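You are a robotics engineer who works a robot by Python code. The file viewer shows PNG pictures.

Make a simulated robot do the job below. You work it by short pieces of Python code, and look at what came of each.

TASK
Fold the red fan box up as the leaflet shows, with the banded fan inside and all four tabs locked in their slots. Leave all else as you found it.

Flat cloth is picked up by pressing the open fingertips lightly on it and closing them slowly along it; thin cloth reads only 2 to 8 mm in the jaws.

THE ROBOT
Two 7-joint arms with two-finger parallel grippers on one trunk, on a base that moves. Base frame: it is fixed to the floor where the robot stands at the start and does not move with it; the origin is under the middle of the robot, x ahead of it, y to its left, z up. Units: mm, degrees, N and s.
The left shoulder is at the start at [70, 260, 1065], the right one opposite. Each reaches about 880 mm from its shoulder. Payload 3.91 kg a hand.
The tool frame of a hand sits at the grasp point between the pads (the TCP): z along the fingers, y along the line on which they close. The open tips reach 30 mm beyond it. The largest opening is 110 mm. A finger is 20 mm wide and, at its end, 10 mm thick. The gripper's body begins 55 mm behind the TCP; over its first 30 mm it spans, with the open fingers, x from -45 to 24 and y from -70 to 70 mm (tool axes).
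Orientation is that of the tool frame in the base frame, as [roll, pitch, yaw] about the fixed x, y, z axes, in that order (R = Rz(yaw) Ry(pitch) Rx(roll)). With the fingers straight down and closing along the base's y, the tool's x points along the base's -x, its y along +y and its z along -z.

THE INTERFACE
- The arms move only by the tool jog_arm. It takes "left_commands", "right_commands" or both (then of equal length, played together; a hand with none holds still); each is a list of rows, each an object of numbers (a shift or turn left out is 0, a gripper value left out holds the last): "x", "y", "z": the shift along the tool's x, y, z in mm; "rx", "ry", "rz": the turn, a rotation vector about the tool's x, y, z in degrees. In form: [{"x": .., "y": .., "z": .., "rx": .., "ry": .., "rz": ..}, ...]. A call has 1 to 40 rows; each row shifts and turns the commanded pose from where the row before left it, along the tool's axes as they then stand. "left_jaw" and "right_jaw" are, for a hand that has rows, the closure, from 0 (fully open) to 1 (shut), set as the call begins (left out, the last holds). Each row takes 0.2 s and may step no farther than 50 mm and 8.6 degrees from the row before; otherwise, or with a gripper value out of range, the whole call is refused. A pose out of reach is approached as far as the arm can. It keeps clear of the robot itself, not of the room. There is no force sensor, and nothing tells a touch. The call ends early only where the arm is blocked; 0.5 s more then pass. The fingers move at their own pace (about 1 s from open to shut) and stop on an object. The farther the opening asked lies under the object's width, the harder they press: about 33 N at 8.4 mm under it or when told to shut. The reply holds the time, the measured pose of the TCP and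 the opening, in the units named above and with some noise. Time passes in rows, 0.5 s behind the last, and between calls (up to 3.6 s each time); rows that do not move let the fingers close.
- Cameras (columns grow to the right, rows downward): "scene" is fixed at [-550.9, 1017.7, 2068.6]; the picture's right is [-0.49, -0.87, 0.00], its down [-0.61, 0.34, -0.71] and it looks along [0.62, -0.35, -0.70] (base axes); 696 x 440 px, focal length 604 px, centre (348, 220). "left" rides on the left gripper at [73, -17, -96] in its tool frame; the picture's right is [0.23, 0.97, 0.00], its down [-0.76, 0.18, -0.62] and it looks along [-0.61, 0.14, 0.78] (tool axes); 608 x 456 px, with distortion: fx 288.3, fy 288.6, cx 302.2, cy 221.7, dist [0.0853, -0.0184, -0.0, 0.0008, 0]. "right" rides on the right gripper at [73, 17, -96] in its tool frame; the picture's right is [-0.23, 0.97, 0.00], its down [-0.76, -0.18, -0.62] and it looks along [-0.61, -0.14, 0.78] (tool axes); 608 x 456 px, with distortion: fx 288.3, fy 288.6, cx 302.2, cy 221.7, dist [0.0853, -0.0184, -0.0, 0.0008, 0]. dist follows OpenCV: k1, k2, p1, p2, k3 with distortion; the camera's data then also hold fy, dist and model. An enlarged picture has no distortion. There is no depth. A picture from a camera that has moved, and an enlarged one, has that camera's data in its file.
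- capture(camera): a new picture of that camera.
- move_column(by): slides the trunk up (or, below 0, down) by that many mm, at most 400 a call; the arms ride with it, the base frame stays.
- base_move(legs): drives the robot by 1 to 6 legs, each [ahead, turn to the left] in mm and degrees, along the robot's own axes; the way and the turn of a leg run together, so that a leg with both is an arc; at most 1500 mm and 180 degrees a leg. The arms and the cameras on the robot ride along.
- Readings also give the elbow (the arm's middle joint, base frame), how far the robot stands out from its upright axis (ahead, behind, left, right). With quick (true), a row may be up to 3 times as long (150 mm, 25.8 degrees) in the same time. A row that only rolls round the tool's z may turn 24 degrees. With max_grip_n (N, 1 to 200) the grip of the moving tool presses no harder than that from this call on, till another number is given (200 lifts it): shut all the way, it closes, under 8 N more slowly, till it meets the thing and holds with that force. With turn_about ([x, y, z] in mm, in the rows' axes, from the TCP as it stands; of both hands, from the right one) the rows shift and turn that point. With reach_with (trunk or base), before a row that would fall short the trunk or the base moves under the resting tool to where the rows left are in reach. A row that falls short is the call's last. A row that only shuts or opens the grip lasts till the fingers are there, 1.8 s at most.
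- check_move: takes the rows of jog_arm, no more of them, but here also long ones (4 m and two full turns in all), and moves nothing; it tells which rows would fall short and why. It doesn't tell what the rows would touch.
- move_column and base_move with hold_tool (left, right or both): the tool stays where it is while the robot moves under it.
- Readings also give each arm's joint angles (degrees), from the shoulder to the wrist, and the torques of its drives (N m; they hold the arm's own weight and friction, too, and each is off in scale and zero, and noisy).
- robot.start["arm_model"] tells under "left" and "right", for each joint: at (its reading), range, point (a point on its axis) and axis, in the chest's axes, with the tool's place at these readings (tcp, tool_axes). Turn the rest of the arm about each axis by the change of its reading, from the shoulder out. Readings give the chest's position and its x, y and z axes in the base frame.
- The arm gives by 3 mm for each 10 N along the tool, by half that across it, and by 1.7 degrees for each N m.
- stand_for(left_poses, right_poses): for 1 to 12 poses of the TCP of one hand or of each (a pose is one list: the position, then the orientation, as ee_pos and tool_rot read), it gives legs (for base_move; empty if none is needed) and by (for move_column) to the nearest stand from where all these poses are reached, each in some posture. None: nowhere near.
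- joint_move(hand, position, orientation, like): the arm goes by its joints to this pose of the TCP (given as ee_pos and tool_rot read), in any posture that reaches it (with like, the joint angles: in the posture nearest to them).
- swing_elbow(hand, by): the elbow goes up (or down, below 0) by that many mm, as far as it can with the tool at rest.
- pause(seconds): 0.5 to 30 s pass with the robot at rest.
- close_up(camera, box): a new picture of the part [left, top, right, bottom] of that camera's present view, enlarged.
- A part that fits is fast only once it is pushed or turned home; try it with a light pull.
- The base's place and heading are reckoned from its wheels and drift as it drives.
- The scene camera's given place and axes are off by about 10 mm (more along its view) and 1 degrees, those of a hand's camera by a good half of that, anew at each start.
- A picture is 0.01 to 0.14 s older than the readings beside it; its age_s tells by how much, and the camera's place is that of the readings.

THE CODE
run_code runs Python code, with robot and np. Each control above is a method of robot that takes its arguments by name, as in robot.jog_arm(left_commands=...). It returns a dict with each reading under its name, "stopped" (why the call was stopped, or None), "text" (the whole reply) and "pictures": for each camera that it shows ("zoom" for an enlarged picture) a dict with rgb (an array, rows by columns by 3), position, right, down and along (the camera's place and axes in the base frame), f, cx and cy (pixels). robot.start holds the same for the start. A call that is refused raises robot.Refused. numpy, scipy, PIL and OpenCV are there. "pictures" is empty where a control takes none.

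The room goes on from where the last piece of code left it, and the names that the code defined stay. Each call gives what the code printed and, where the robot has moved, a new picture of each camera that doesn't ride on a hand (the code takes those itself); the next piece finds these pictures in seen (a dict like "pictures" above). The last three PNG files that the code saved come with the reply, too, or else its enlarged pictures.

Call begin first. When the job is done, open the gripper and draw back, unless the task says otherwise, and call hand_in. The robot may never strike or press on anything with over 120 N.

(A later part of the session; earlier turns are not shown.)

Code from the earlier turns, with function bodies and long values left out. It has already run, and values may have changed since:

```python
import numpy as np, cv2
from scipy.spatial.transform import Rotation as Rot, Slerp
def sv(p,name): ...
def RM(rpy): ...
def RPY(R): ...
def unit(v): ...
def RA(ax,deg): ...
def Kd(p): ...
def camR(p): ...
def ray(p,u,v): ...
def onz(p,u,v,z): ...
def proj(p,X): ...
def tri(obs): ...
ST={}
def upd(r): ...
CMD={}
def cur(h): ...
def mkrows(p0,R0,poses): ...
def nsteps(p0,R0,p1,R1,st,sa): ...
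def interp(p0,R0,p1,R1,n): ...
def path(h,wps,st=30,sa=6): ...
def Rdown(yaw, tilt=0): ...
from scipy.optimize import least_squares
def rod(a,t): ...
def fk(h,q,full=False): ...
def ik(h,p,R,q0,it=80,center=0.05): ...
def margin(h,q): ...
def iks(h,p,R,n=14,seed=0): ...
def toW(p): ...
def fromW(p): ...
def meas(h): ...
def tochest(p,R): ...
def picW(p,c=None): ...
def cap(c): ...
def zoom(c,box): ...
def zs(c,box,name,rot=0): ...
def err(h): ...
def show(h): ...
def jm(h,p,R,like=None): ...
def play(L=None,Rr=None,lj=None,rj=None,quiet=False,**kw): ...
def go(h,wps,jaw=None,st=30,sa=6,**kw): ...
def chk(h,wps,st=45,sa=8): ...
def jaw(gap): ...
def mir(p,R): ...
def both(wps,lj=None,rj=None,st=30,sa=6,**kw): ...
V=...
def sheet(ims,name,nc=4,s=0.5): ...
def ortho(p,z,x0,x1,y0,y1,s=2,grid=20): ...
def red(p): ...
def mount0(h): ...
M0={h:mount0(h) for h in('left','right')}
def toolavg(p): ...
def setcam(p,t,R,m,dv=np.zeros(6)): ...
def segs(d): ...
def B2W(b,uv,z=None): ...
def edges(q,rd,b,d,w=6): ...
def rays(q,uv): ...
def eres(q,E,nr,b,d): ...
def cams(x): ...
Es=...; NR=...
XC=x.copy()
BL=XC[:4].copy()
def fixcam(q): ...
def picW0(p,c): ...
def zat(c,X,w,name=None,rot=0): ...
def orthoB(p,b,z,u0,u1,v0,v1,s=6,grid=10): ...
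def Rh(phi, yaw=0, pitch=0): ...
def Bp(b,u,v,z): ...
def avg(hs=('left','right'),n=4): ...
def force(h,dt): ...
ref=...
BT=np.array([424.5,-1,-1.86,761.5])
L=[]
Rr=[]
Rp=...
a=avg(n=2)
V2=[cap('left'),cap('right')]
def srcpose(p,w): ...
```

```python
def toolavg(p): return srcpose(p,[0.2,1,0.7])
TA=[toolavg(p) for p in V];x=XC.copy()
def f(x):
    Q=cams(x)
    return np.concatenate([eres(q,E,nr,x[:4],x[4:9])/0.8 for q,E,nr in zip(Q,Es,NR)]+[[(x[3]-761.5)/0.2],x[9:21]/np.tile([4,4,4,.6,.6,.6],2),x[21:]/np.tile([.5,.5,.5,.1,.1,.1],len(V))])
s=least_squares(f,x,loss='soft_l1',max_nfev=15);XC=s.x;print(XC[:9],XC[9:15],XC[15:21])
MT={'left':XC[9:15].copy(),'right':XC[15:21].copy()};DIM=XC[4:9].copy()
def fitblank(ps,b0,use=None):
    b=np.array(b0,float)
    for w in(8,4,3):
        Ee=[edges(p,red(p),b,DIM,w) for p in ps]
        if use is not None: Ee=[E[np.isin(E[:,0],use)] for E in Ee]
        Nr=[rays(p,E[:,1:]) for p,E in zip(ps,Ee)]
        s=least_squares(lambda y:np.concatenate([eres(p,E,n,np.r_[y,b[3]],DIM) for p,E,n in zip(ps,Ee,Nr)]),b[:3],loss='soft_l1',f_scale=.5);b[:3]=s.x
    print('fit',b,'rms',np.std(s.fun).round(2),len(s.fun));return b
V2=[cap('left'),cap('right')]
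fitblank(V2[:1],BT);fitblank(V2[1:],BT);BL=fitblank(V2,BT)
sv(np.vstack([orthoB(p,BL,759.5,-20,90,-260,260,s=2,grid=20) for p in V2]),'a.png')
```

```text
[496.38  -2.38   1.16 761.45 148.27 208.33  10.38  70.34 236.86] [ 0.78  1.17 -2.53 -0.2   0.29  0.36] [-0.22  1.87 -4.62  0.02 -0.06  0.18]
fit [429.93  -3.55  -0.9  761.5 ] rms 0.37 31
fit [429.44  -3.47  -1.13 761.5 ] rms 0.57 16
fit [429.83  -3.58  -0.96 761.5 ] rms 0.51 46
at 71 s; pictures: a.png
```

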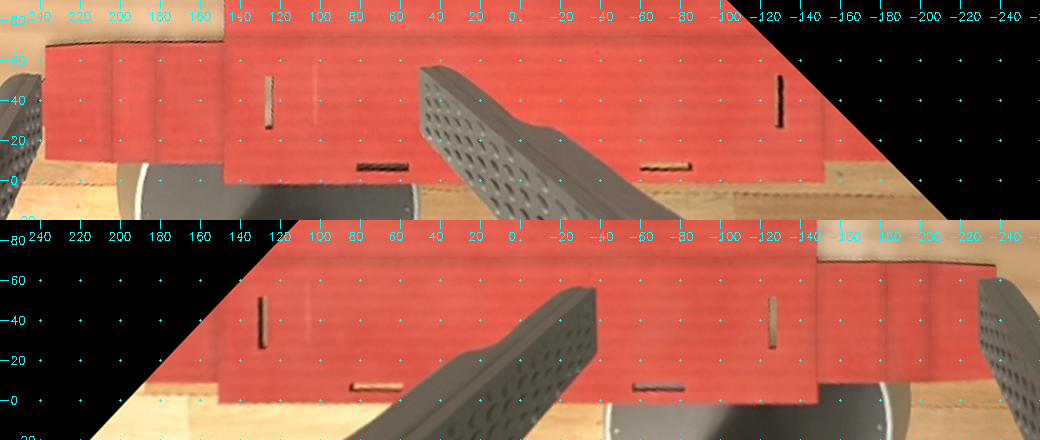

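```python
sv(np.vstack([ortho(V2[0],759.5,410,520,130,400,s=4,grid=10),ortho(V2[1],759.5,410,520,-400,-130,s=4,grid=10)]),'a.png')
```

```text
at 71 s; pictures: a.png
```

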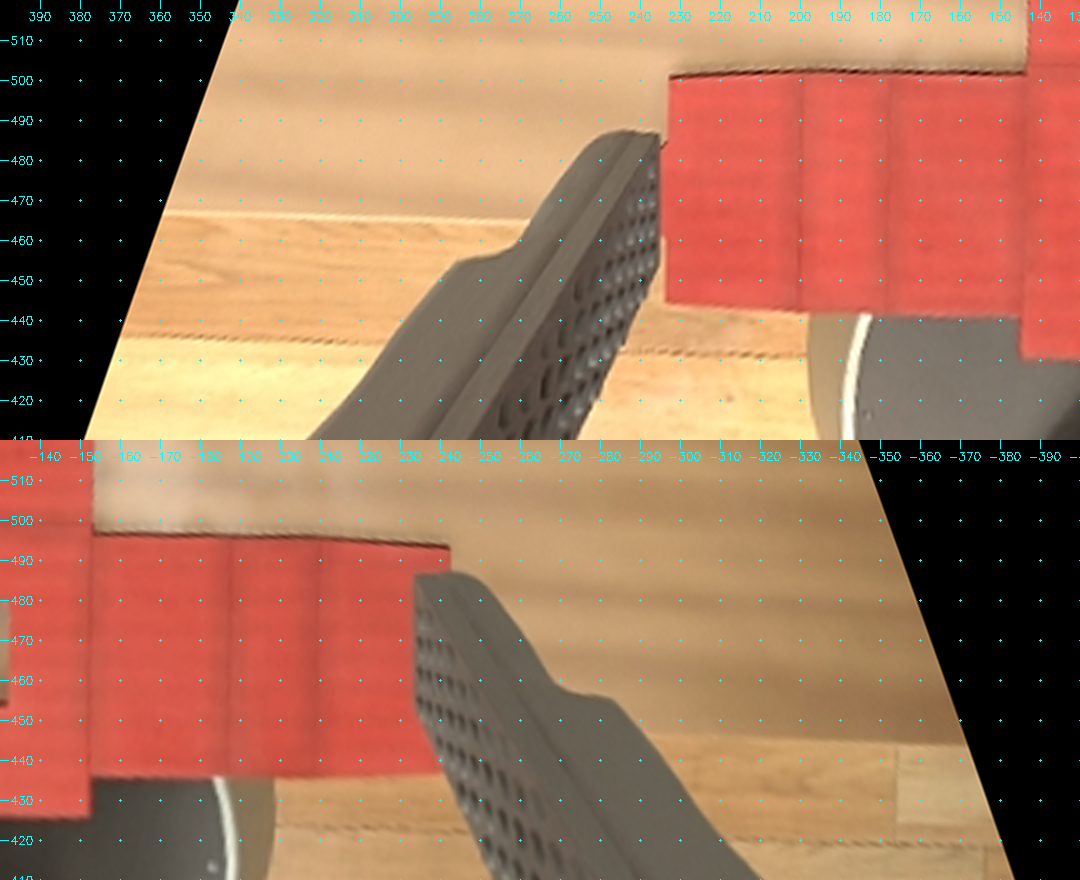

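```python
def rebase(*hs):
    for h in hs: CMD[h]=meas(h)
def settle(h,p,R,n=2,tol=0.5):
    for i in range(n):
        rebase(h)
        e=np.linalg.norm(cur(h)[0]-p);er=np.degrees(Rot.from_matrix(cur(h)[1].T@R).magnitude())
        if e<tol and er<0.3: break
        go(h,[(p,R)],quiet=True)
    rebase(h);print(h,'settled',(cur(h)[0]-p).round(1))
Rp=Rdown(180+BL[2],0)
play(path('left',[(Bp(BL,130,110,805),Rp)],st=20),path('right',[(Bp(BL,130,-110,805),Rp)],st=20),lj=1,rj=1)
play(path('left',[(Bp(BL,130,110,797),Rp)],st=4),path('right',[(Bp(BL,130,-110,797),Rp)],st=4))
rebase('left','right');ref=avg(n=2)
play(path('left',[(Bp(BL,130,110,788.5),Rp)],st=3),path('right',[(Bp(BL,130,-110,788.5),Rp)],st=3))
a=avg(n=2);print(*[f"{h} {a[h][0][:3].round(1)} F {force(h,a[h][1]-ref[h][1]).round(1)}" for h in a])
BT=np.array([421.5,-3.6,-2.3,761.5])
L=[];Rr=[]
for f in np.linspace(0,1,8):
    b=BL+(BT-BL)*f;Rp=Rdown(180+b[2],0)
    L.append((Bp(b,130,110,788.5),Rp));Rr.append((Bp(b,130,-110,788.5),Rp))
play(L,Rr)
play(path('left',[(cur('left')[0]+[0,0,15],None),([560,150,880],Rdown(180,0))],st=15),path('right',[(cur('right')[0]+[0,0,15],None),([560,-150,880],Rdown(180,0))],st=15))
play(lj=0,rj=0);upd(robot.pause(seconds=0.5))
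V2=[cap('left'),cap('right')]
fitblank(V2[:1],BT);fitblank(V2[1:],BT);BL=fitblank(V2,BT)
sv(np.vstack([ortho(V2[0],759.5,410,520,130,400,s=4,grid=10),ortho(V2[1],759.5,410,520,-400,-130,s=4,grid=10)]),'a.png')
```

```text
left p [563.2 103.6 802.3] err [ 1.6 -0.7 -2.7] [ 0.  -0.   0.2] gap 0.0 q [  83    5 -121   69  -58    4  -24]
right p [ 559.8 -115.3  804.5] err [ 1.9  0.4 -0.5] [-0.1 -0.1  0.4] gap 0.0 q [  82    8 -118   70  -60    1  -24]
left p [562.1 103.9 794.2] err [ 0.4 -0.3 -2.8] [-0.  -0.1  0.2] gap 0.0 q [  82    5 -122   68  -57    4  -24]
right p [ 558.6 -116.   796.3] err [ 0.6 -0.2 -0.7] [-0.2  0.   0.4] gap 0.0 q [  81    7 -118   69  -60    1  -25]
left p [563.  104.3 792.5] err [1.4 0.1 4. ] [ 0.1 -0.2  0.2] gap 0.0 q [  82    4 -122   67  -57    4  -24]
right p [ 559.5 -115.5  792. ] err [1.5 0.3 3.5] [-0.1  0.  -0.2] gap 0.0 q [  80    7 -118   69  -59    1  -25]
left [1.4 0.1 4. ] F [-0.5  0.6  6.9] right [1.5 0.3 3.5] F [ 0.4 -0.9  9. ]
left p [557.7 102.8 793. ] err [1.9 1.7 4.5] [ 0.4 -0.   0.2] gap 0.0 q [  82    4 -122   68  -57    3  -25]
right p [ 547.8 -115.8  793.1] err [0.8 3.  4.6] [-0.  -0.1  0.1] gap 0.0 q [  80    9 -117   72  -60   -1  -22]
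left p [561.4 148.1 880.9] err [ 1.4 -1.9  0.9] [-0.  -0.1  0. ] gap 0.0 q [  91   14 -117   83  -64    4  -21]
right p [ 561.4 -147.9  880.8] err [1.4 2.1 0.8] [ 0.1 -0.2 -0.2] gap 0.0 q [  90   15 -114   82  -66    3  -22]
left p [562.6 148.1 881.6] err [ 2.6 -1.9  1.6] [-0.  -0.1  0. ] gap 109.6 q [  91   14 -117   82  -64    5  -21]
right p [ 561.3 -148.5  879.9] err [ 1.3  1.5 -0.1] [ 0.1 -0.1 -0.2] gap 110.2 q [  90   15 -114   82  -66    3  -22]
fit [422.23  -2.18  -2.25 761.5 ] rms 0.35 51
fit [423.59  -2.08  -2.38 761.5 ] rms 0.54 37
fit [422.8   -2.29  -2.22 761.5 ] rms 0.59 86
at 82 s; pictures: scene, a.png
```

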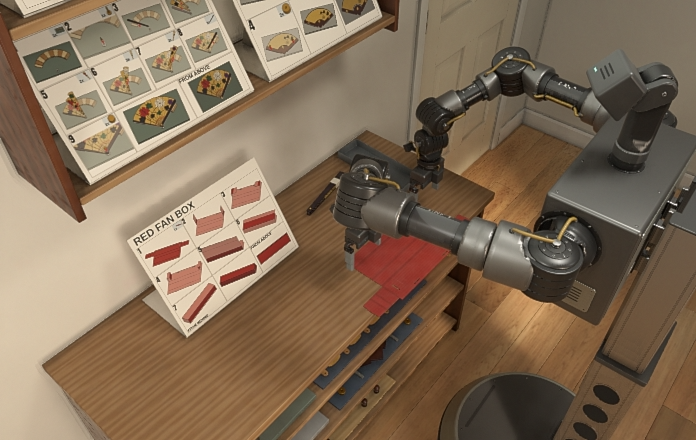

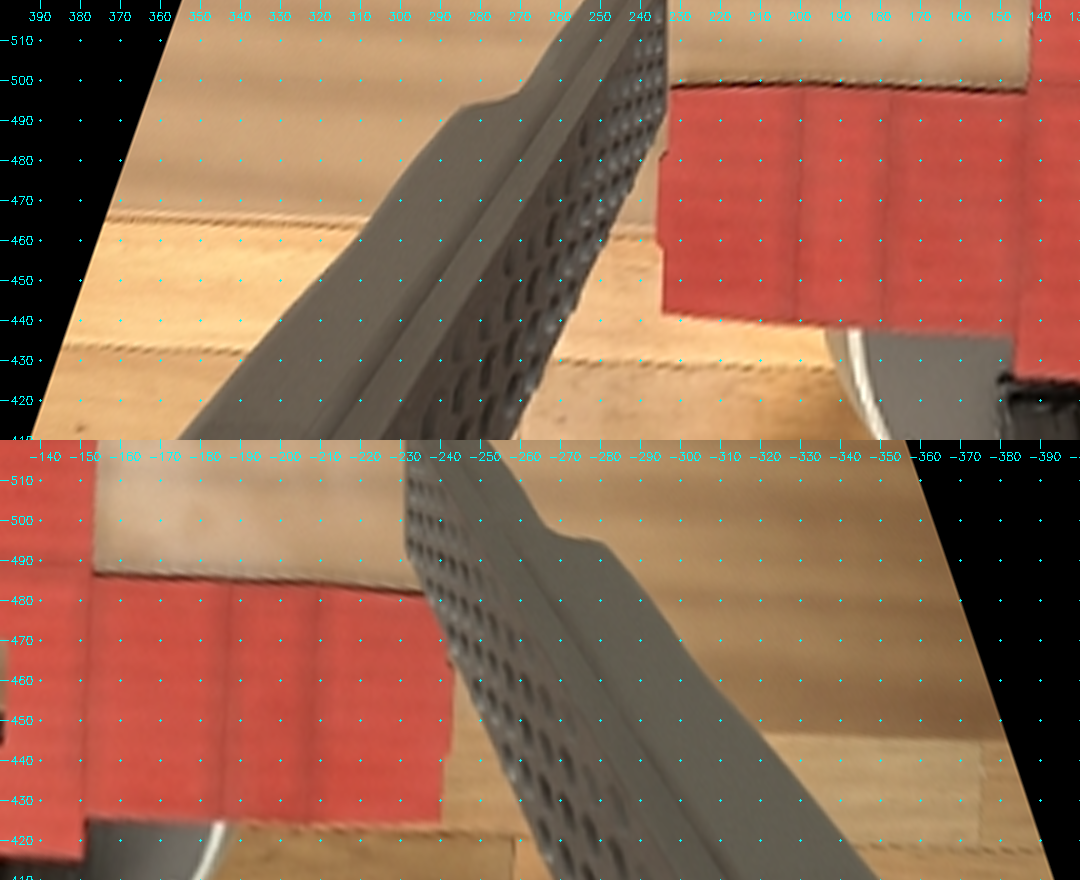

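```python
go('left',[([470,290,1000],Rdown(180,0))])
pt=np.array([400,260,930.]);Rt=Rh(0,BL[2])
o=iks('left',*tochest(pt,Rt));print(o[:3])
q0=np.array(ST['left_joint angles']);q1=o[0][0]
for f in np.linspace(0,1,9):
    p,R=fk('left',q0+(q1-q0)*f);print((p+[0,0,1247]).round(),R[:,2].round(2))
```

```text
left p [ 472.2  290.3 1000.6] err [2.2 0.3 0.6] [-0.  -0.1  0. ] gap 109.6 q [ 111   40 -118  117  -70    7  -16]
[(array([-19.72,  32.61, -40.68, 131.1 ,  47.58, -10.08,  93.05]), np.float64(12.897754638777855), array([ -19.03,  446.88, -318.12])), (array([-30.48,  11.55, -10.39, 131.19,  12.83,  -9.82,  92.41]), np.float64(12.808562662068852), array([ -92.28,  330.28, -335.87]))]
[ 471.  289. 1001.] [ 0. -0. -1.]
[434. 171. 947.] [-0.09 -0.35 -0.93]
[390.  69. 938.] [-0.16 -0.67 -0.72]
[363.  -3. 965.] [-0.14 -0.9  -0.41]
[ 365.  -33. 1004.] [ 0.03 -1.   -0.09]
[ 391.  -16. 1030.] [ 0.31 -0.94  0.16]
[ 423.   45. 1024.] [ 0.63 -0.73  0.25]
[434. 142. 986.] [ 0.89 -0.42  0.18]
[400. 259. 931.] [ 1.   -0.04  0.  ]
at 84 s; pictures: scene
```

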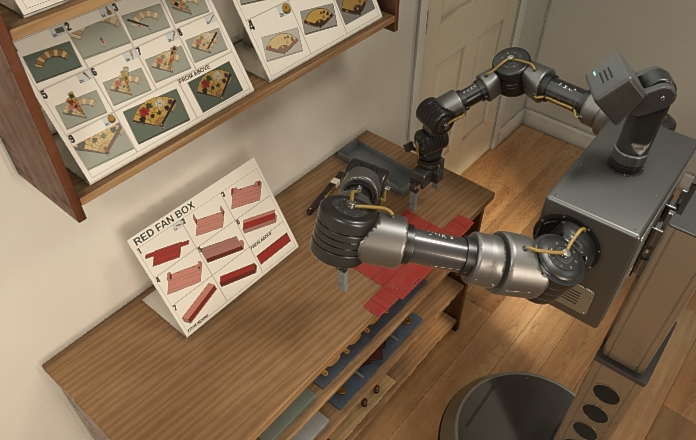

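```python
go('right',[([520,-330,950],Rdown(225,0))])
jm('left',pt,Rt,like=q1)
def Bframe(b): return RA([0,0,1],b[2])
def chain(a1,a2,a3,s=1,b=None,d=16.3,ut=28.0):
    # TCP pose for a pinch on the last panel of the end strip (s=+1 left, -1 right)
    b=BL if b is None else b
    A=np.radians(np.cumsum([a1,a2,a3]));Ls=np.array([33.9,22.0,d])
    v=147.4+Ls@np.cos(A);z=b[3]-1+Ls@np.sin(A)
    p=Bp(b,ut-30,s*v,z);R=Rh(a1+a2+a3)
    if s<0: R=mir(p,R)[1]
    return p,Bframe(b)@R
pre=chain(0,0,0,ut=-25)
chk('left',[(pre[0]+[0,0,60],pre[1]),pre])
go('left',[(pre[0]+[0,0,60],pre[1]),pre],jaw=jaw(30),st=20)
chk('left',[chain(0,0,0)]+[chain(a,15,5) for a in(30,60,90)]+[chain(90,a,5) for a in(45,90)]+[chain(90,85,a) for a in(45,95)],sa=8.5)
sv(cap('left'),'a.png')
```

```text
right p [ 517.6 -328.2  951.4] err [-2.4  1.8  1.4] [ 0.3 -0.1  0.1] gap 110.2 q [ 105   41 -122  102  -66    6  -76]
left p [399.5 260.2 929.8] err [-0.5  0.2 -0.2] [ 0.2 -0.1 -0.1] gap 109.6 q [-21  32 -39 131  46 -10  93]
5 every row is in reach
left p [375.4 219.6 761.4] err [-0.9  0.3  0.9] [-0.  -0.1  0. ] gap 30.1 q [-20  20 -42  96  45  16 106]
37 every row is in reach
at 93 s; pictures: scene, a.png
```

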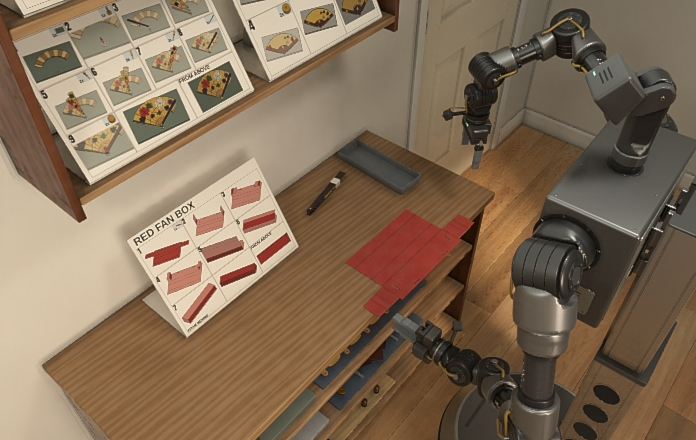

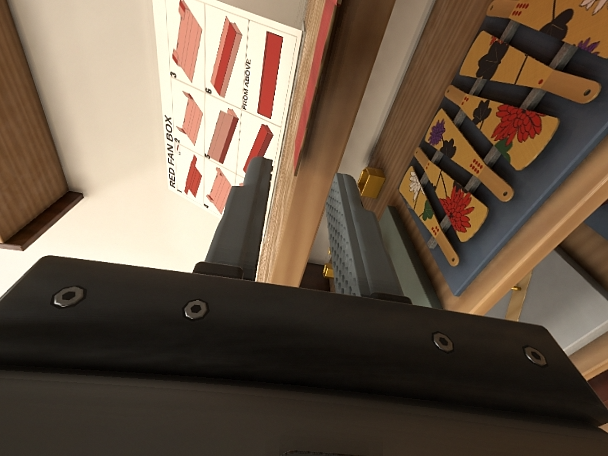

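```python
def holdpose(s,dz,u=52,v=50,tilt=50,b=None):
    b=BL if b is None else b
    R=Rdown(-90*s+b[2],-tilt)
    return Bp(b,u,s*v,b[3]+dz)-R@np.array([-10,0,30.]),R
hp=holdpose(1,60);print(hp)
chk('right',[([500,-150,930],Rdown(270,-25)),hp,holdpose(1,0)])
```

```text
(array([476.06,  29.12, 848.44]), array([[ 0.02,  1.  ,  0.03],
       [ 0.64, -0.04,  0.77],
       [ 0.77, -0.  , -0.64]]))
14 every row is in reach
at 93 s; pictures: scene
```

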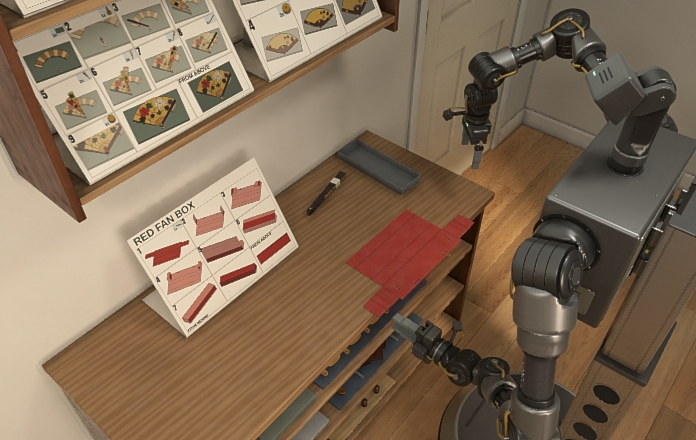

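```python
go('right',[([500,-150,930],Rdown(270,-25)),hp],jaw=1)
go('right',[holdpose(1,8)],st=15);settle('right',*holdpose(1,6))
REF={'right':np.array(ST['right_joint torques'])}
for dz in (2,0,-2,-4):
    go('right',[holdpose(1,dz)],st=2,quiet=True)
    F=force('right',np.array(ST['right_joint torques'])-REF['right']);print(dz,err('right')[0].round(1),F.round(1))
    if F[2]>10:break
sv(cap('right'),'a.png')
```

```text
right p [475.4  32.4 849.3] err [-0.7  3.3  0.9] [ 0.   0.1 -0. ] gap 0.0 q [  72   22 -109   96  -18   -2 -115]
right p [475.6  31.4 798.3] err [-0.5  2.3  1.9] [0.  0.1 0.1] gap 0.0 q [  66   20 -110   89  -15    1 -120]
right settled [0.5 0.8 0.6]
2 [ 0.9 -0.1 -0.6] [-0.   0.   0.1]
0 [-1.2 -0.8 -0.1] [1.  2.3 1.1]
-2 [-0.8 -0.5  1.7] [1.3 2.5 7.2]
-4 [-0.9 -0.4  3.6] [ 0.1 -0.7 14.2]
at 102 s; pictures: scene, a.png
```

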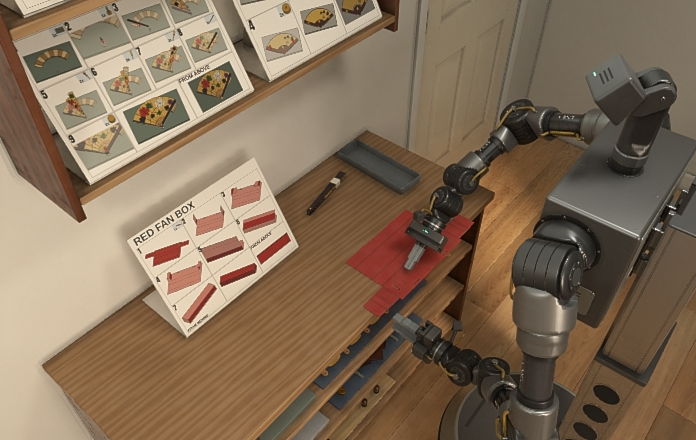

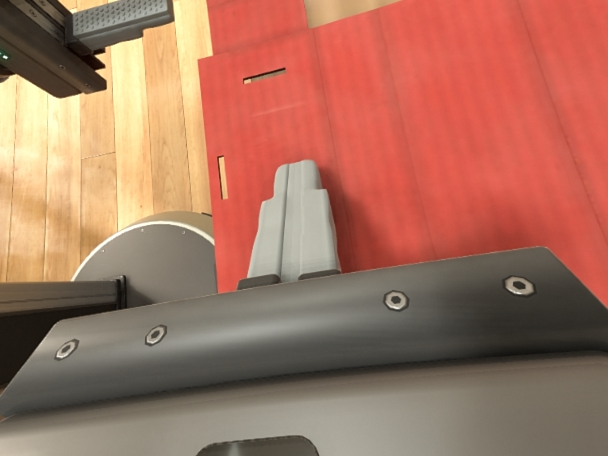

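```python
z=zat('right',Bp(BL,40,125,761.5),200)
sv(orthoB(z,BL,761.5,-10,90,80,180,s=6),'b.png')
settle('left',*chain(0,0,0,ut=-5))
go('left',[chain(0,0,0,ut=22)],st=8);settle('left',*chain(0,0,0,ut=27))
sv(cap('right'),'a.png');zs('left',[200,60,420,225],'c.png',-1)
```

```text
left settled [0.7 0.2 1.2]
left p [423.  220.1 761.5] err [-0.3  2.6  1. ] [-0.  -0.1  0.1] gap 30.1 q [-14  19 -41  93  43  12 107]
left settled [-0.6  1.1  0.2]
at 106 s; pictures: scene, b.png, a.png, c.png
```

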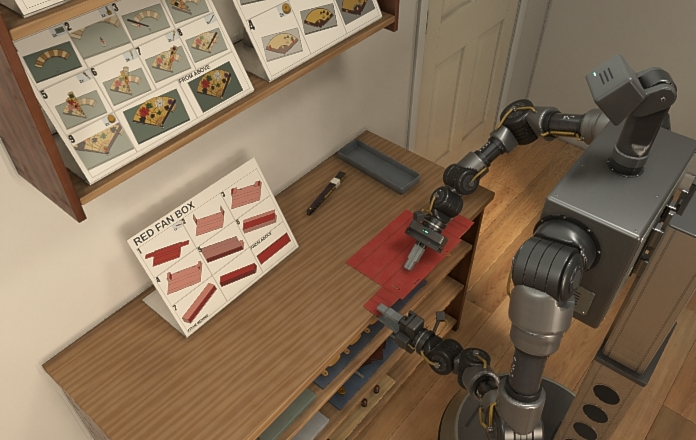

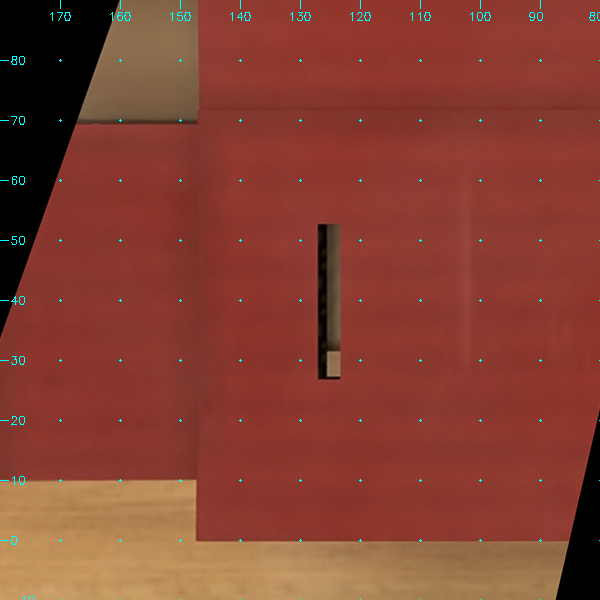

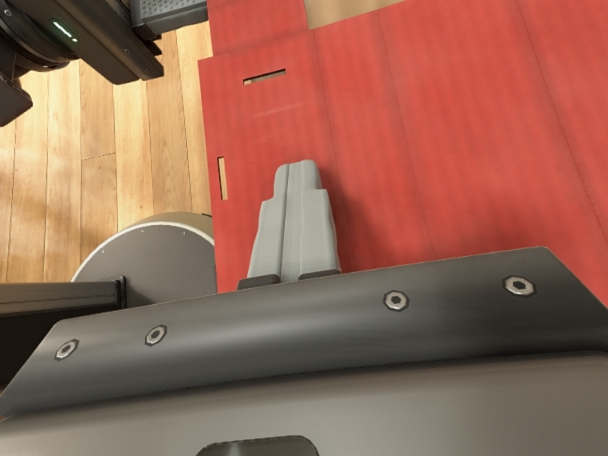

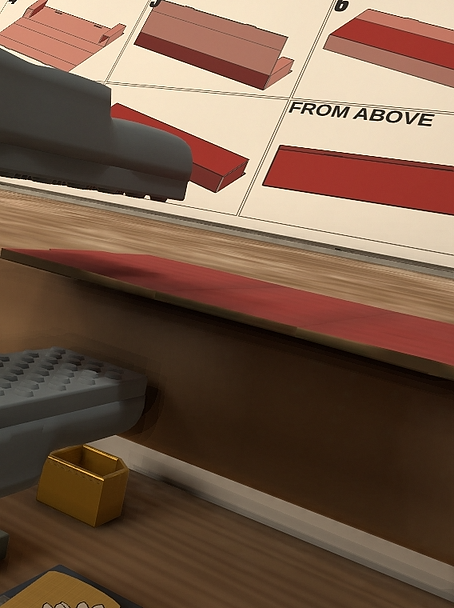

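```python
def roll(s,keys,step=5,**kw):
    P=[]
    for k0,k1 in zip(keys[:-1],keys[1:]):
        k0,k1=np.array(k0,float),np.array(k1,float)
        n=max(1,int(np.ceil(max(np.abs(k1-k0).max(),abs((k1-k0).sum()))/step)))
        P+=[chain(*(k0+(k1-k0)*i/n),s=s,**kw) for i in range(1,n+1)]
    return P
p,R=chain(0,0,0,ut=27)
go('left',[(p+[0,0,.7],R)],quiet=True)
play(lj=1);upd(robot.pause(seconds=1));show('left')
play(roll(1,[(0,0,0),(4,12,2),(45,20,5)],step=4,ut=27))
sv(cap('right'),'a.png');sv(np.rot90(cap('left')['rgb'],-1),'b.png')
```

```text
left p [428.1 218.  761.2] err [-0.2  0.7  0. ] [0.1 0.3 0. ] gap 1.1 q [-14  18 -41  92  43  12 107]
left p [428.1 218.  761.1] err [-0.2  0.7 -0.1] [0.1 0.3 0. ] gap 1.1 q [-14  18 -41  92  42  12 107]
left p [426.1 184.7 820.3] err [-0.9  0.7  0.6] [0.3 0.1 0.3] gap 1.1 q [ -9  21 -53 104  54   1  29]
at 112 s; pictures: scene, a.png, b.png
```

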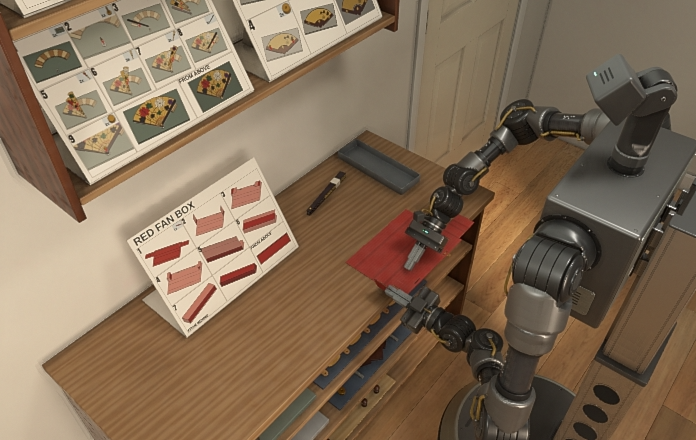

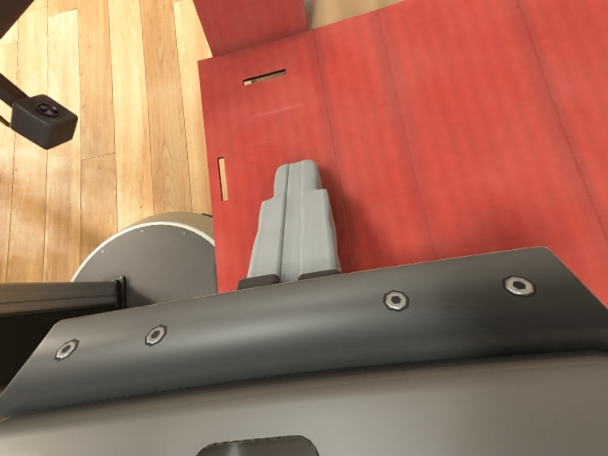

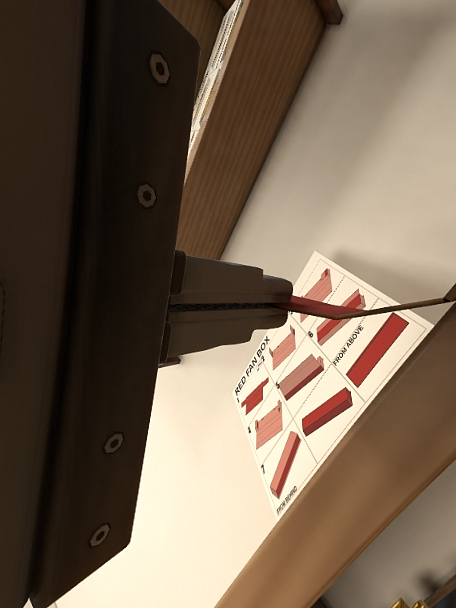

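```python
play(roll(1,[(45,20,5),(115,15,3)],step=5,ut=27));upd(robot.pause(seconds=0.5))
def section(p,b,u,v0,v1,z0,z1,s=6,grid=10):
    # rectify onto the upright plane u=const, seen from the front: up is z over the board's mid plane, left is +v
    Rb=Bframe(b);A=np.array([[0,0,1],[0,1,0],[-1,0,0.]])@Rb.T;q=dict(p)
    q['position']=A@(p['position']-np.array([b[0],b[1],b[3]-1]))
    for k in('right','down','along'):q[k]=A@p[k]
    return ortho(q,-u,z0,z1,v0,v1,s,grid)
z=zat('left',Bp(BL,10,140,790),330);i1=section(z,BL,10.3,90,200,-10,100,s=5)
play(roll(1,[(115,15,3),(90,12,3)],step=5,ut=27))
play(lj=jaw(70));upd(robot.pause(seconds=1.5))
z=zat('left',Bp(BL,10,150,790),330);i2=section(z,BL,10.3,90,200,-10,100,s=5)
sv(np.hstack([i1,i2]),'a.png');sv(cap('left'),'b.png');sv(cap('right'),'c.png')
```

```text
left p [424.4 105.6 819.5] err [ 0.4  0.  -0.5] [0.2 0.2 0.3] gap 1.1 q [ -4  13 -65  98  63   0 -38]
left p [424.8 137.2 832.6] err [-0.4  0.9  0.9] [0.  0.1 0.1] gap 1.1 q [ -6  17 -59 104  59  -1 -10]
left p [426.1 135.2 831.1] err [ 0.9 -1.2 -0.6] [0.3 0.3 0.2] gap 70.1 q [ -6  17 -59 104  59  -1 -11]
at 120 s; pictures: scene, a.png, b.png, c.png
```

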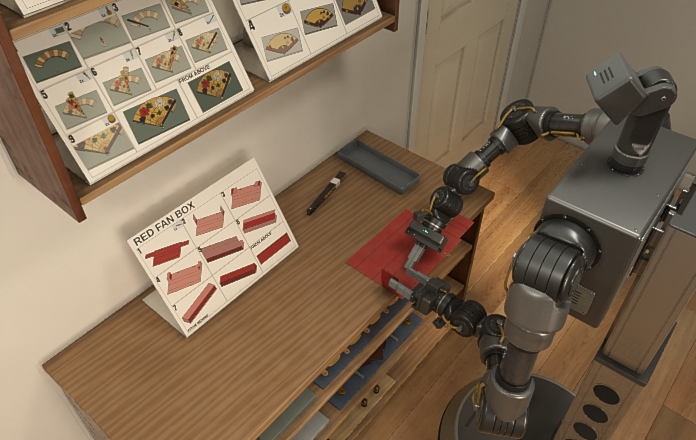

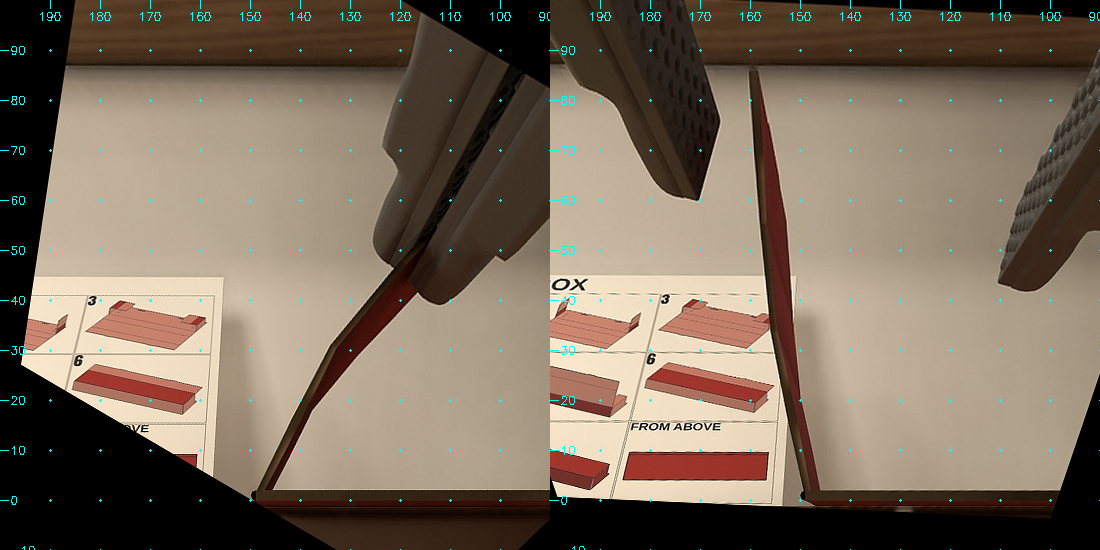

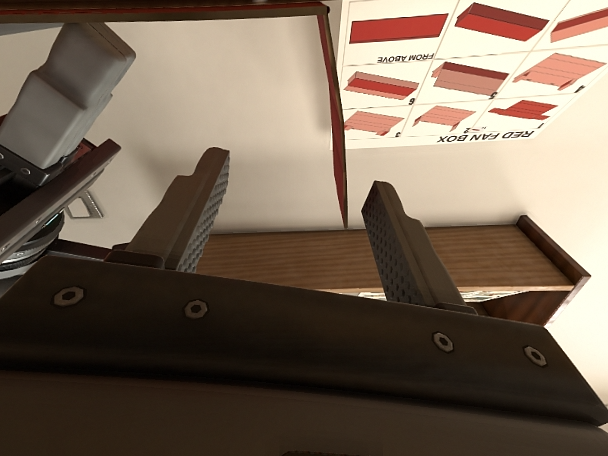

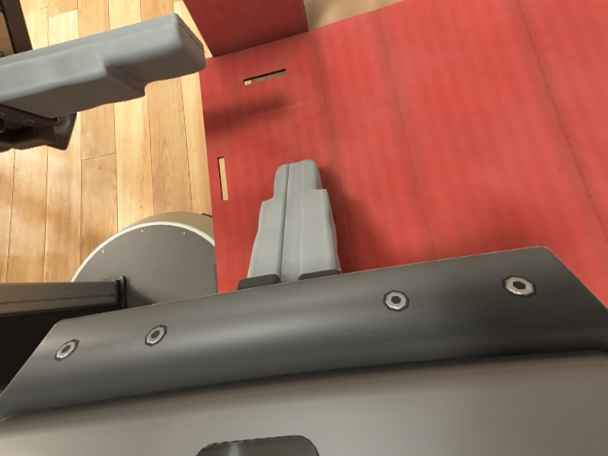

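```python
UT=31
go('left',[chain(78,6,2,ut=UT)],jaw=jaw(40),st=8,sa=4);settle('left',*chain(78,6,2,ut=UT,d=17))
play(lj=1);upd(robot.pause(seconds=0.7))
def sec(c,s,name=None,w=330,b=None):
    b=BL if b is None else b
    z=zat(c,Bp(b,10,s*135,785),w)
    im=section(z,b,10.3,*((80,190) if s>0 else(-190,-80)),-10,90,s=5)
    if name: sv(im,name)
    return im
i0=sec('left',1)
play(roll(1,[(78,6,2),(90,15,4),(130,15,4)],ut=UT,d=17));i1=sec('left',1)
play(roll(1,[(130,15,4),(90,70,4),(70,120,3)],ut=UT,d=17));i2=sec('left',1)
sv(np.hstack([i0,i1,i2]),'a.png');sv(cap('right'),'b.png')
```

```text
left p [430.  154.1 831.9] err [ 0.1 -1.3  0.1] [-0.1  0.3  0.1] gap 40.3 q [ -7  19 -57 105  56  -1  10]
left settled [-1.4 -0.7  0.8]
left p [428.7 155.1 833.6] err [0.2 0.4 0.3] [-0.1 -0.   0. ] gap 0.8 q [ -7  19 -57 105  56  -1  10]
left p [427.5  91.2 807.8] err [ 0.1  0.6 -0. ] [-0.  -0.1 -0. ] gap 0.7 q [ -2  11 -66  94  64   1 -51]
left p [428.2 118.1 786. ] err [-0.3 -0.3  1.3] [-0.3  0.  -0.2] gap 0.7 q [  1  15 -71  90  68   0 -87]
at 132 s; pictures: scene, a.png, b.png
```

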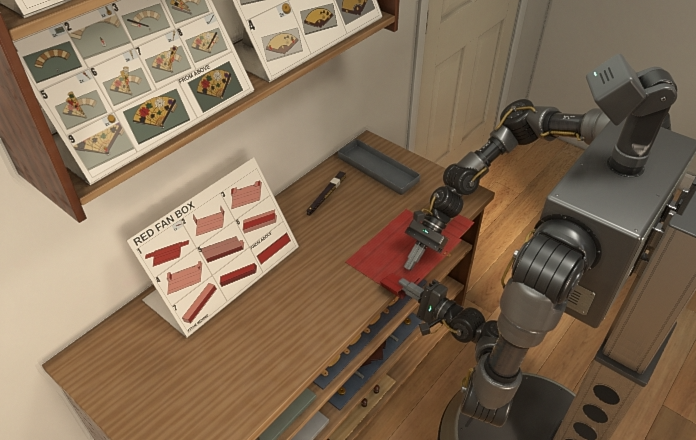

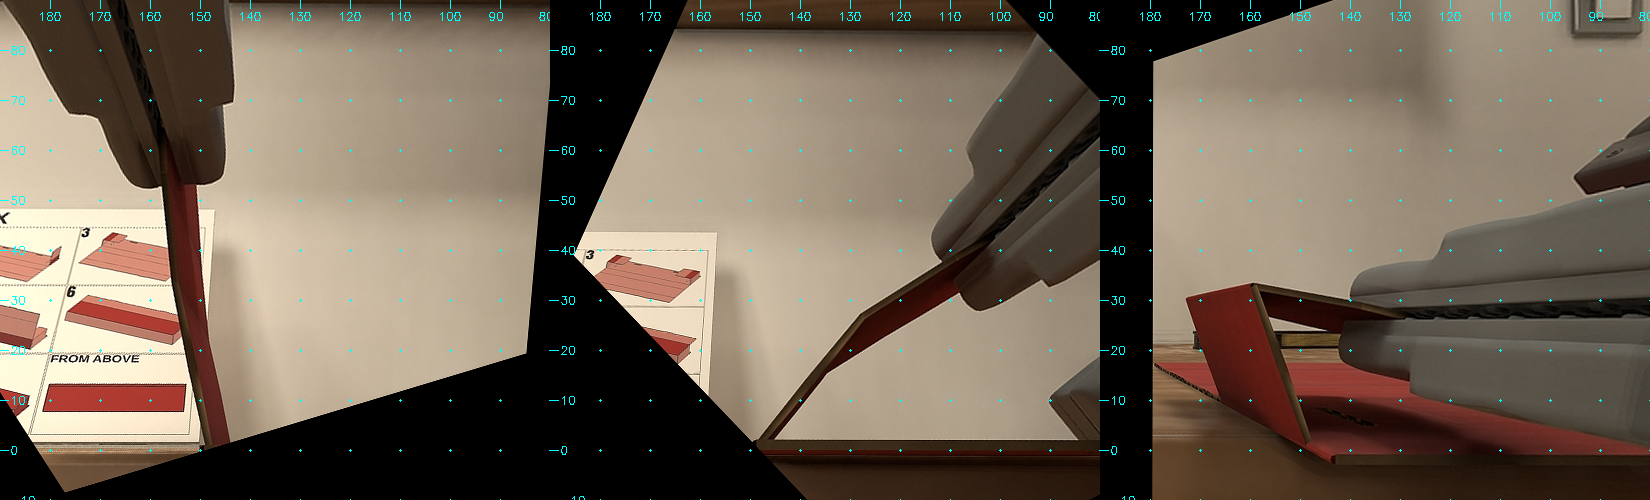

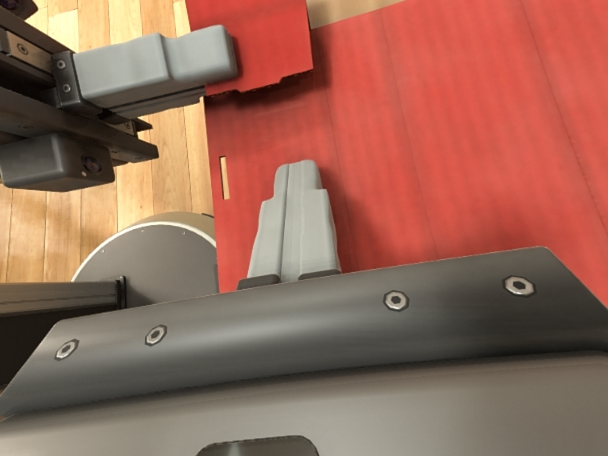

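```python
play(roll(1,[(70,120,3),(85,78,20),(87,76,107)],ut=UT,d=17))
def endpose(s,v,zc3,tot=270,d=17,b=None,ut=None):
    b=BL if b is None else b
    ut=UT if ut is None else ut
    a=np.radians(tot);p=Bp(b,ut-30,s*(v+d*np.cos(a)),b[3]-1+zc3+d*np.sin(a));R=Rh(tot)
    if s<0:R=mir(p,R)[1]
    return p,Bframe(b)@R
go('left',[endpose(1,125.2,39.5)],st=3);upd(robot.pause(seconds=0.5))
sec('left',1,'a.png');zs('right',[170,0,370,150],'b.png');zat('left',Bp(BL,30,130,770),170,'c.png')
```

```text
left p [431.8 126.9 782.8] err [ 3.   1.2 -1. ] [-0.4  0.  -0.3] gap 0.7 q [   3   17  -75   89   71   -2 -162]
left p [431.9 123.9 781.2] err [ 3.3  1.1 -1.8] [-0.6  0.  -0.3] gap 0.7 q [   3   16  -74   88   71   -2 -162]
at 139 s; pictures: scene, a.png, b.png, c.png
```

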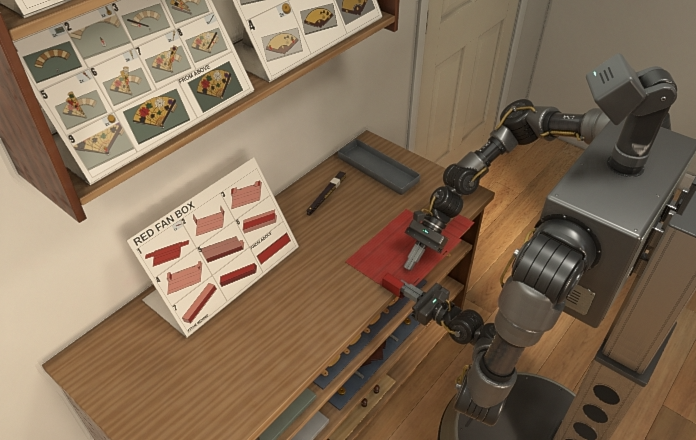

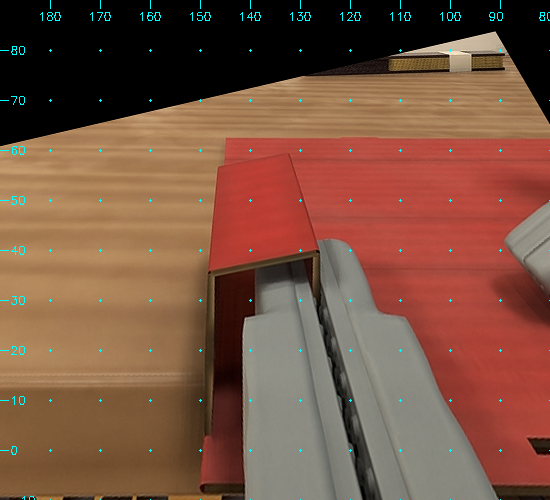

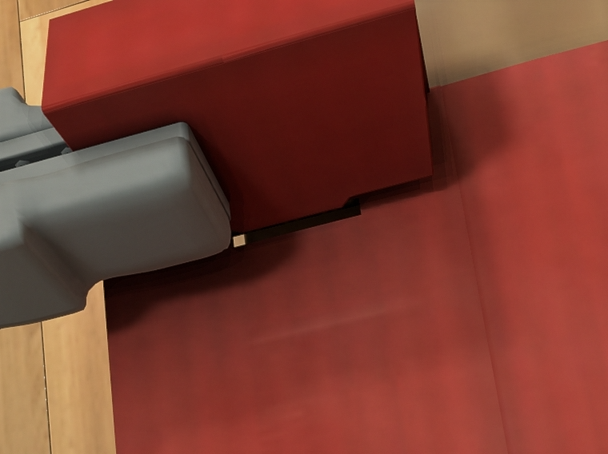

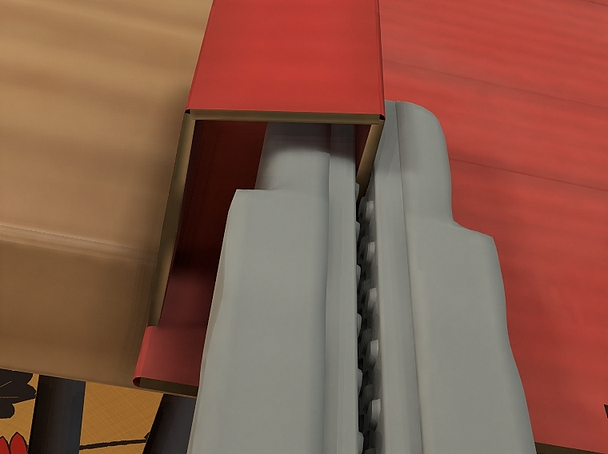

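```python
REF['left']=np.array(ST['left_joint torques'])
def Fnow(h): return force(h,np.array(ST[h+'_joint torques'])-REF[h])
ims=[]
for zc in (38,36.5,35,34,33,32):
    go('left',[endpose(1,125.2,zc)],quiet=True);F=Fnow('left');print(zc,meas('left')[0].round(1),err('left')[0].round(1),F.round(1))
    ims.append(zoom('right',[225,50,315,118]))
    if F[2]>6:break
sheet(ims,'a.png',nc=3,s=0.7);sec('left',1,'b.png')
```

```text
38 [430.5 124.5 781.6] [1.8 1.7 0.1] [ 1.5 -0.5  0.7]
36.5 [430.1 124.3 779.5] [ 1.4  1.6 -0.5] [ 1.9 -0.7  1. ]
35 [430.2 125.2 777.3] [ 1.5  2.4 -1.2] [ 1.3 -0.2  3.1]
34 [430.2 125.1 777.3] [ 1.5  2.3 -0.2] [1.2 0.1 4. ]
33 [430.1 125.  777.1] [1.5 2.2 0.6] [ 1.1 -0.2  6.3]
at 141 s; pictures: scene, a.png, b.png
```

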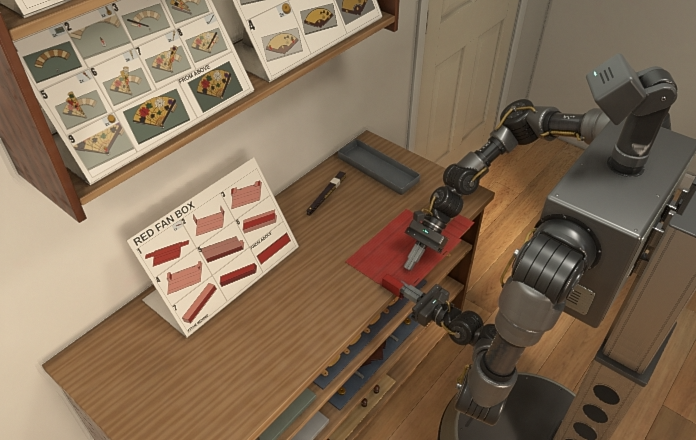

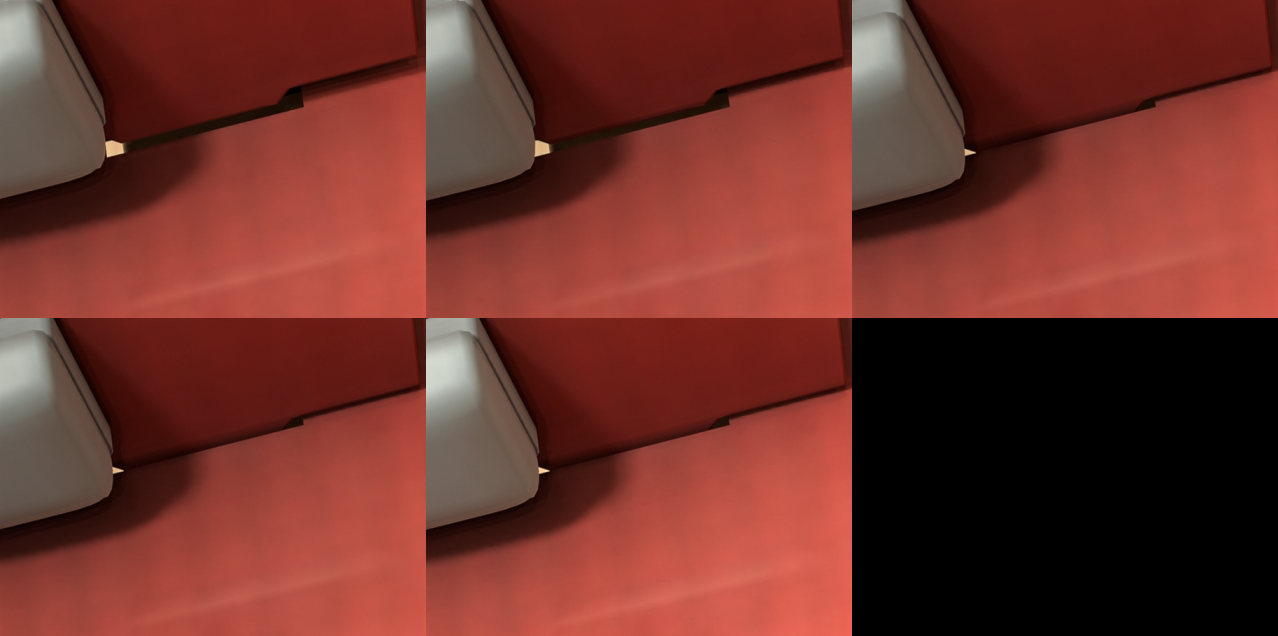

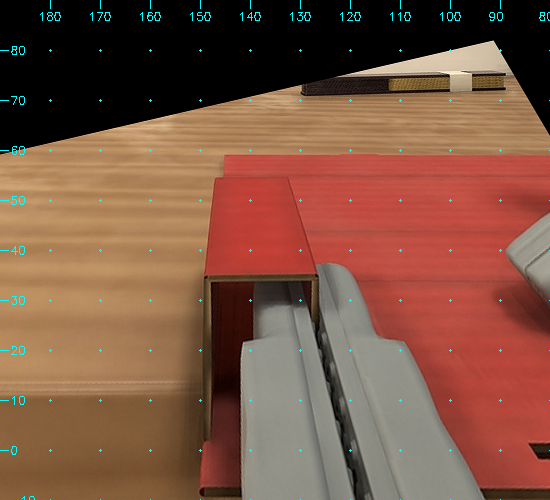

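```python
play(lj=jaw(8));upd(robot.pause(seconds=1));i0=zoom('right',[225,50,315,118])
p,R=cur('left');go('left',[(p+[0,0,1],R)],quiet=True);p,R=cur('left')
go('left',[(p-R[:,2]*45,R)],st=6);upd(robot.pause(seconds=1))
sheet([i0,zoom('right',[225,50,315,118])],'a.png',nc=2,s=1)
play(lj=jaw(60));sec('left',1,'b.png');zat('left',Bp(BL,25,135,775),130,'c.png')
```

```text
left p [429.5 124.6 776.3] err [ 0.9  1.8 -0.2] [-0.4 -0.2 -0.3] gap 7.4 q [   3   16  -74   86   71   -1 -160]
left p [385.3 125.5 777.7] err [1.6 1.  0.2] [-0.4 -0.3 -0.3] gap 7.4 q [  -3   17  -74   90   73    4 -163]
left p [384.8 125.7 777.5] err [1.1 1.2 0. ] [ 0.  -0.  -0.4] gap 60.3 q [  -3   17  -74   90   73    3 -164]
at 147 s; pictures: scene, a.png, b.png, c.png
```

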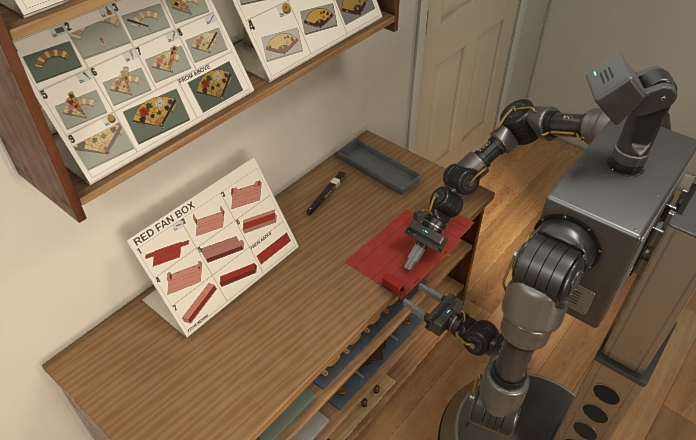

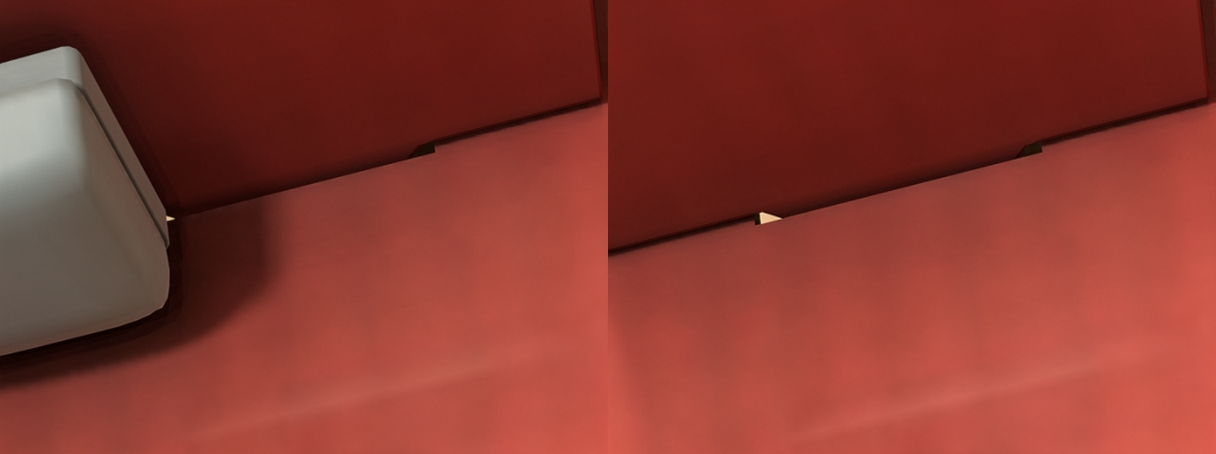

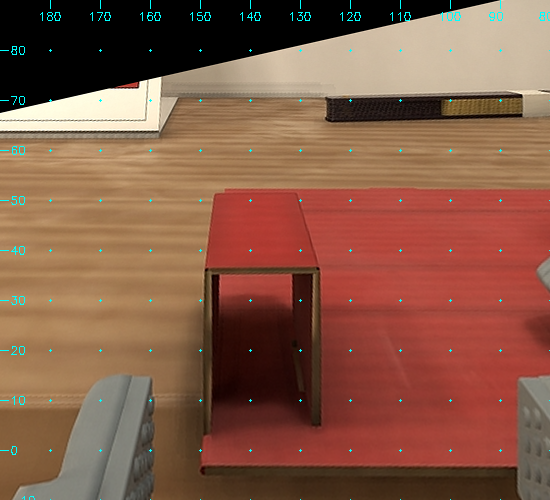

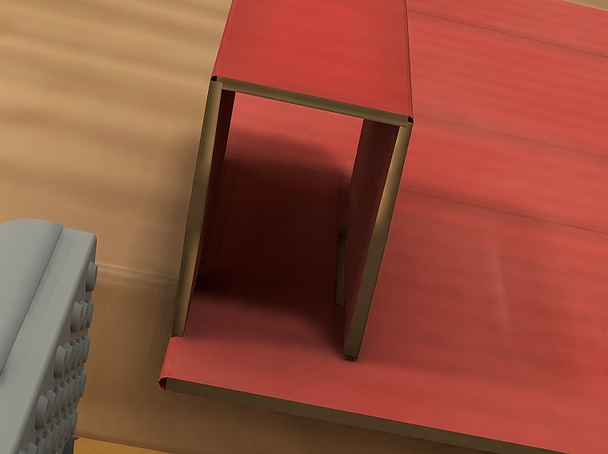

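```python
go('right',[holdpose(1,15)],st=6);go('right',[holdpose(1,100),([480,-200,950],Rdown(270,-40))])
p,R=cur('left');go('left',[(p+[0,0,60],R),([390,300,930],Rh(225))])
def jpath(h,p,R,q1=None):
    if q1 is None: q1=iks(h,*tochest(p,R))[0][0]
    q0=np.array(ST[h+'_joint angles']);print(q0,q1.round())
    for f in np.linspace(0,1,7):
        pp,RR=fk(h,q0+(q1-q0)*f);print('  ',(pp+[0,0,ST['chest position'][2]]).round(),RR[:,2].round(2))
    return q1
qr=jpath('right',*mir([400,260,930.],Rh(0,2)))
ql=jpath('left',np.array([480,260,950.]),Rdown(90,-40))
```

```text
right p [475.4  29.4 802.2] err [-0.7  0.3 -1.2] [ 0.2 -0.1 -0.1] gap 0.0 q [  66   21 -110   89  -15    1 -120]
right p [ 479.9 -200.2  947.1] err [-0.1 -0.2 -2.9] [ 0.5 -0.1  0.2] gap 0.0 q [  91   51 -112  110  -35   15 -120]
left p [392.1 301.1 928.6] err [ 2.1  1.1 -1.4] [-0.2 -0.1 -0.2] gap 60.3 q [  -9   46  -62  131   69   -9 -126]
[  91.2   51.2 -112.3  110.3  -35.    14.9 -119.8] [-21.  27. -38. 131.  48. -10.  89.]
   [ 481. -200.  948.] [ 0.    0.65 -0.76]
   [446. -92. 945.] [-0.01  0.87 -0.5 ]
   [420. -22. 973.] [ 0.08  0.98 -0.17]
   [ 419.   -6. 1009.] [0.3  0.94 0.13]
   [ 437.  -47. 1021.] [0.62 0.74 0.28]
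   [ 443. -139.  991.] [0.89 0.39 0.22]
   [ 401. -261.  930.] [ 1.   -0.03 -0.  ]
[  -9.2   46.2  -61.5  131.2   69.2   -9.1 -126.5] [  77.   59.  -89.  107.  -53.   18. -130.]
   [393. 300. 930.] [1. 0. 0.]
   [437. 207. 965.] [ 0.91 -0.39  0.14]
   [449. 139. 975.] [ 0.69 -0.71  0.13]
   [452. 109. 963.] [ 0.44 -0.9  -0.03]
   [458. 124. 943.] [ 0.23 -0.93 -0.29]
   [470. 178. 933.] [ 0.09 -0.83 -0.55]
   [480. 259. 950.] [ 0.   -0.64 -0.77]
at 154 s; pictures: scene
```

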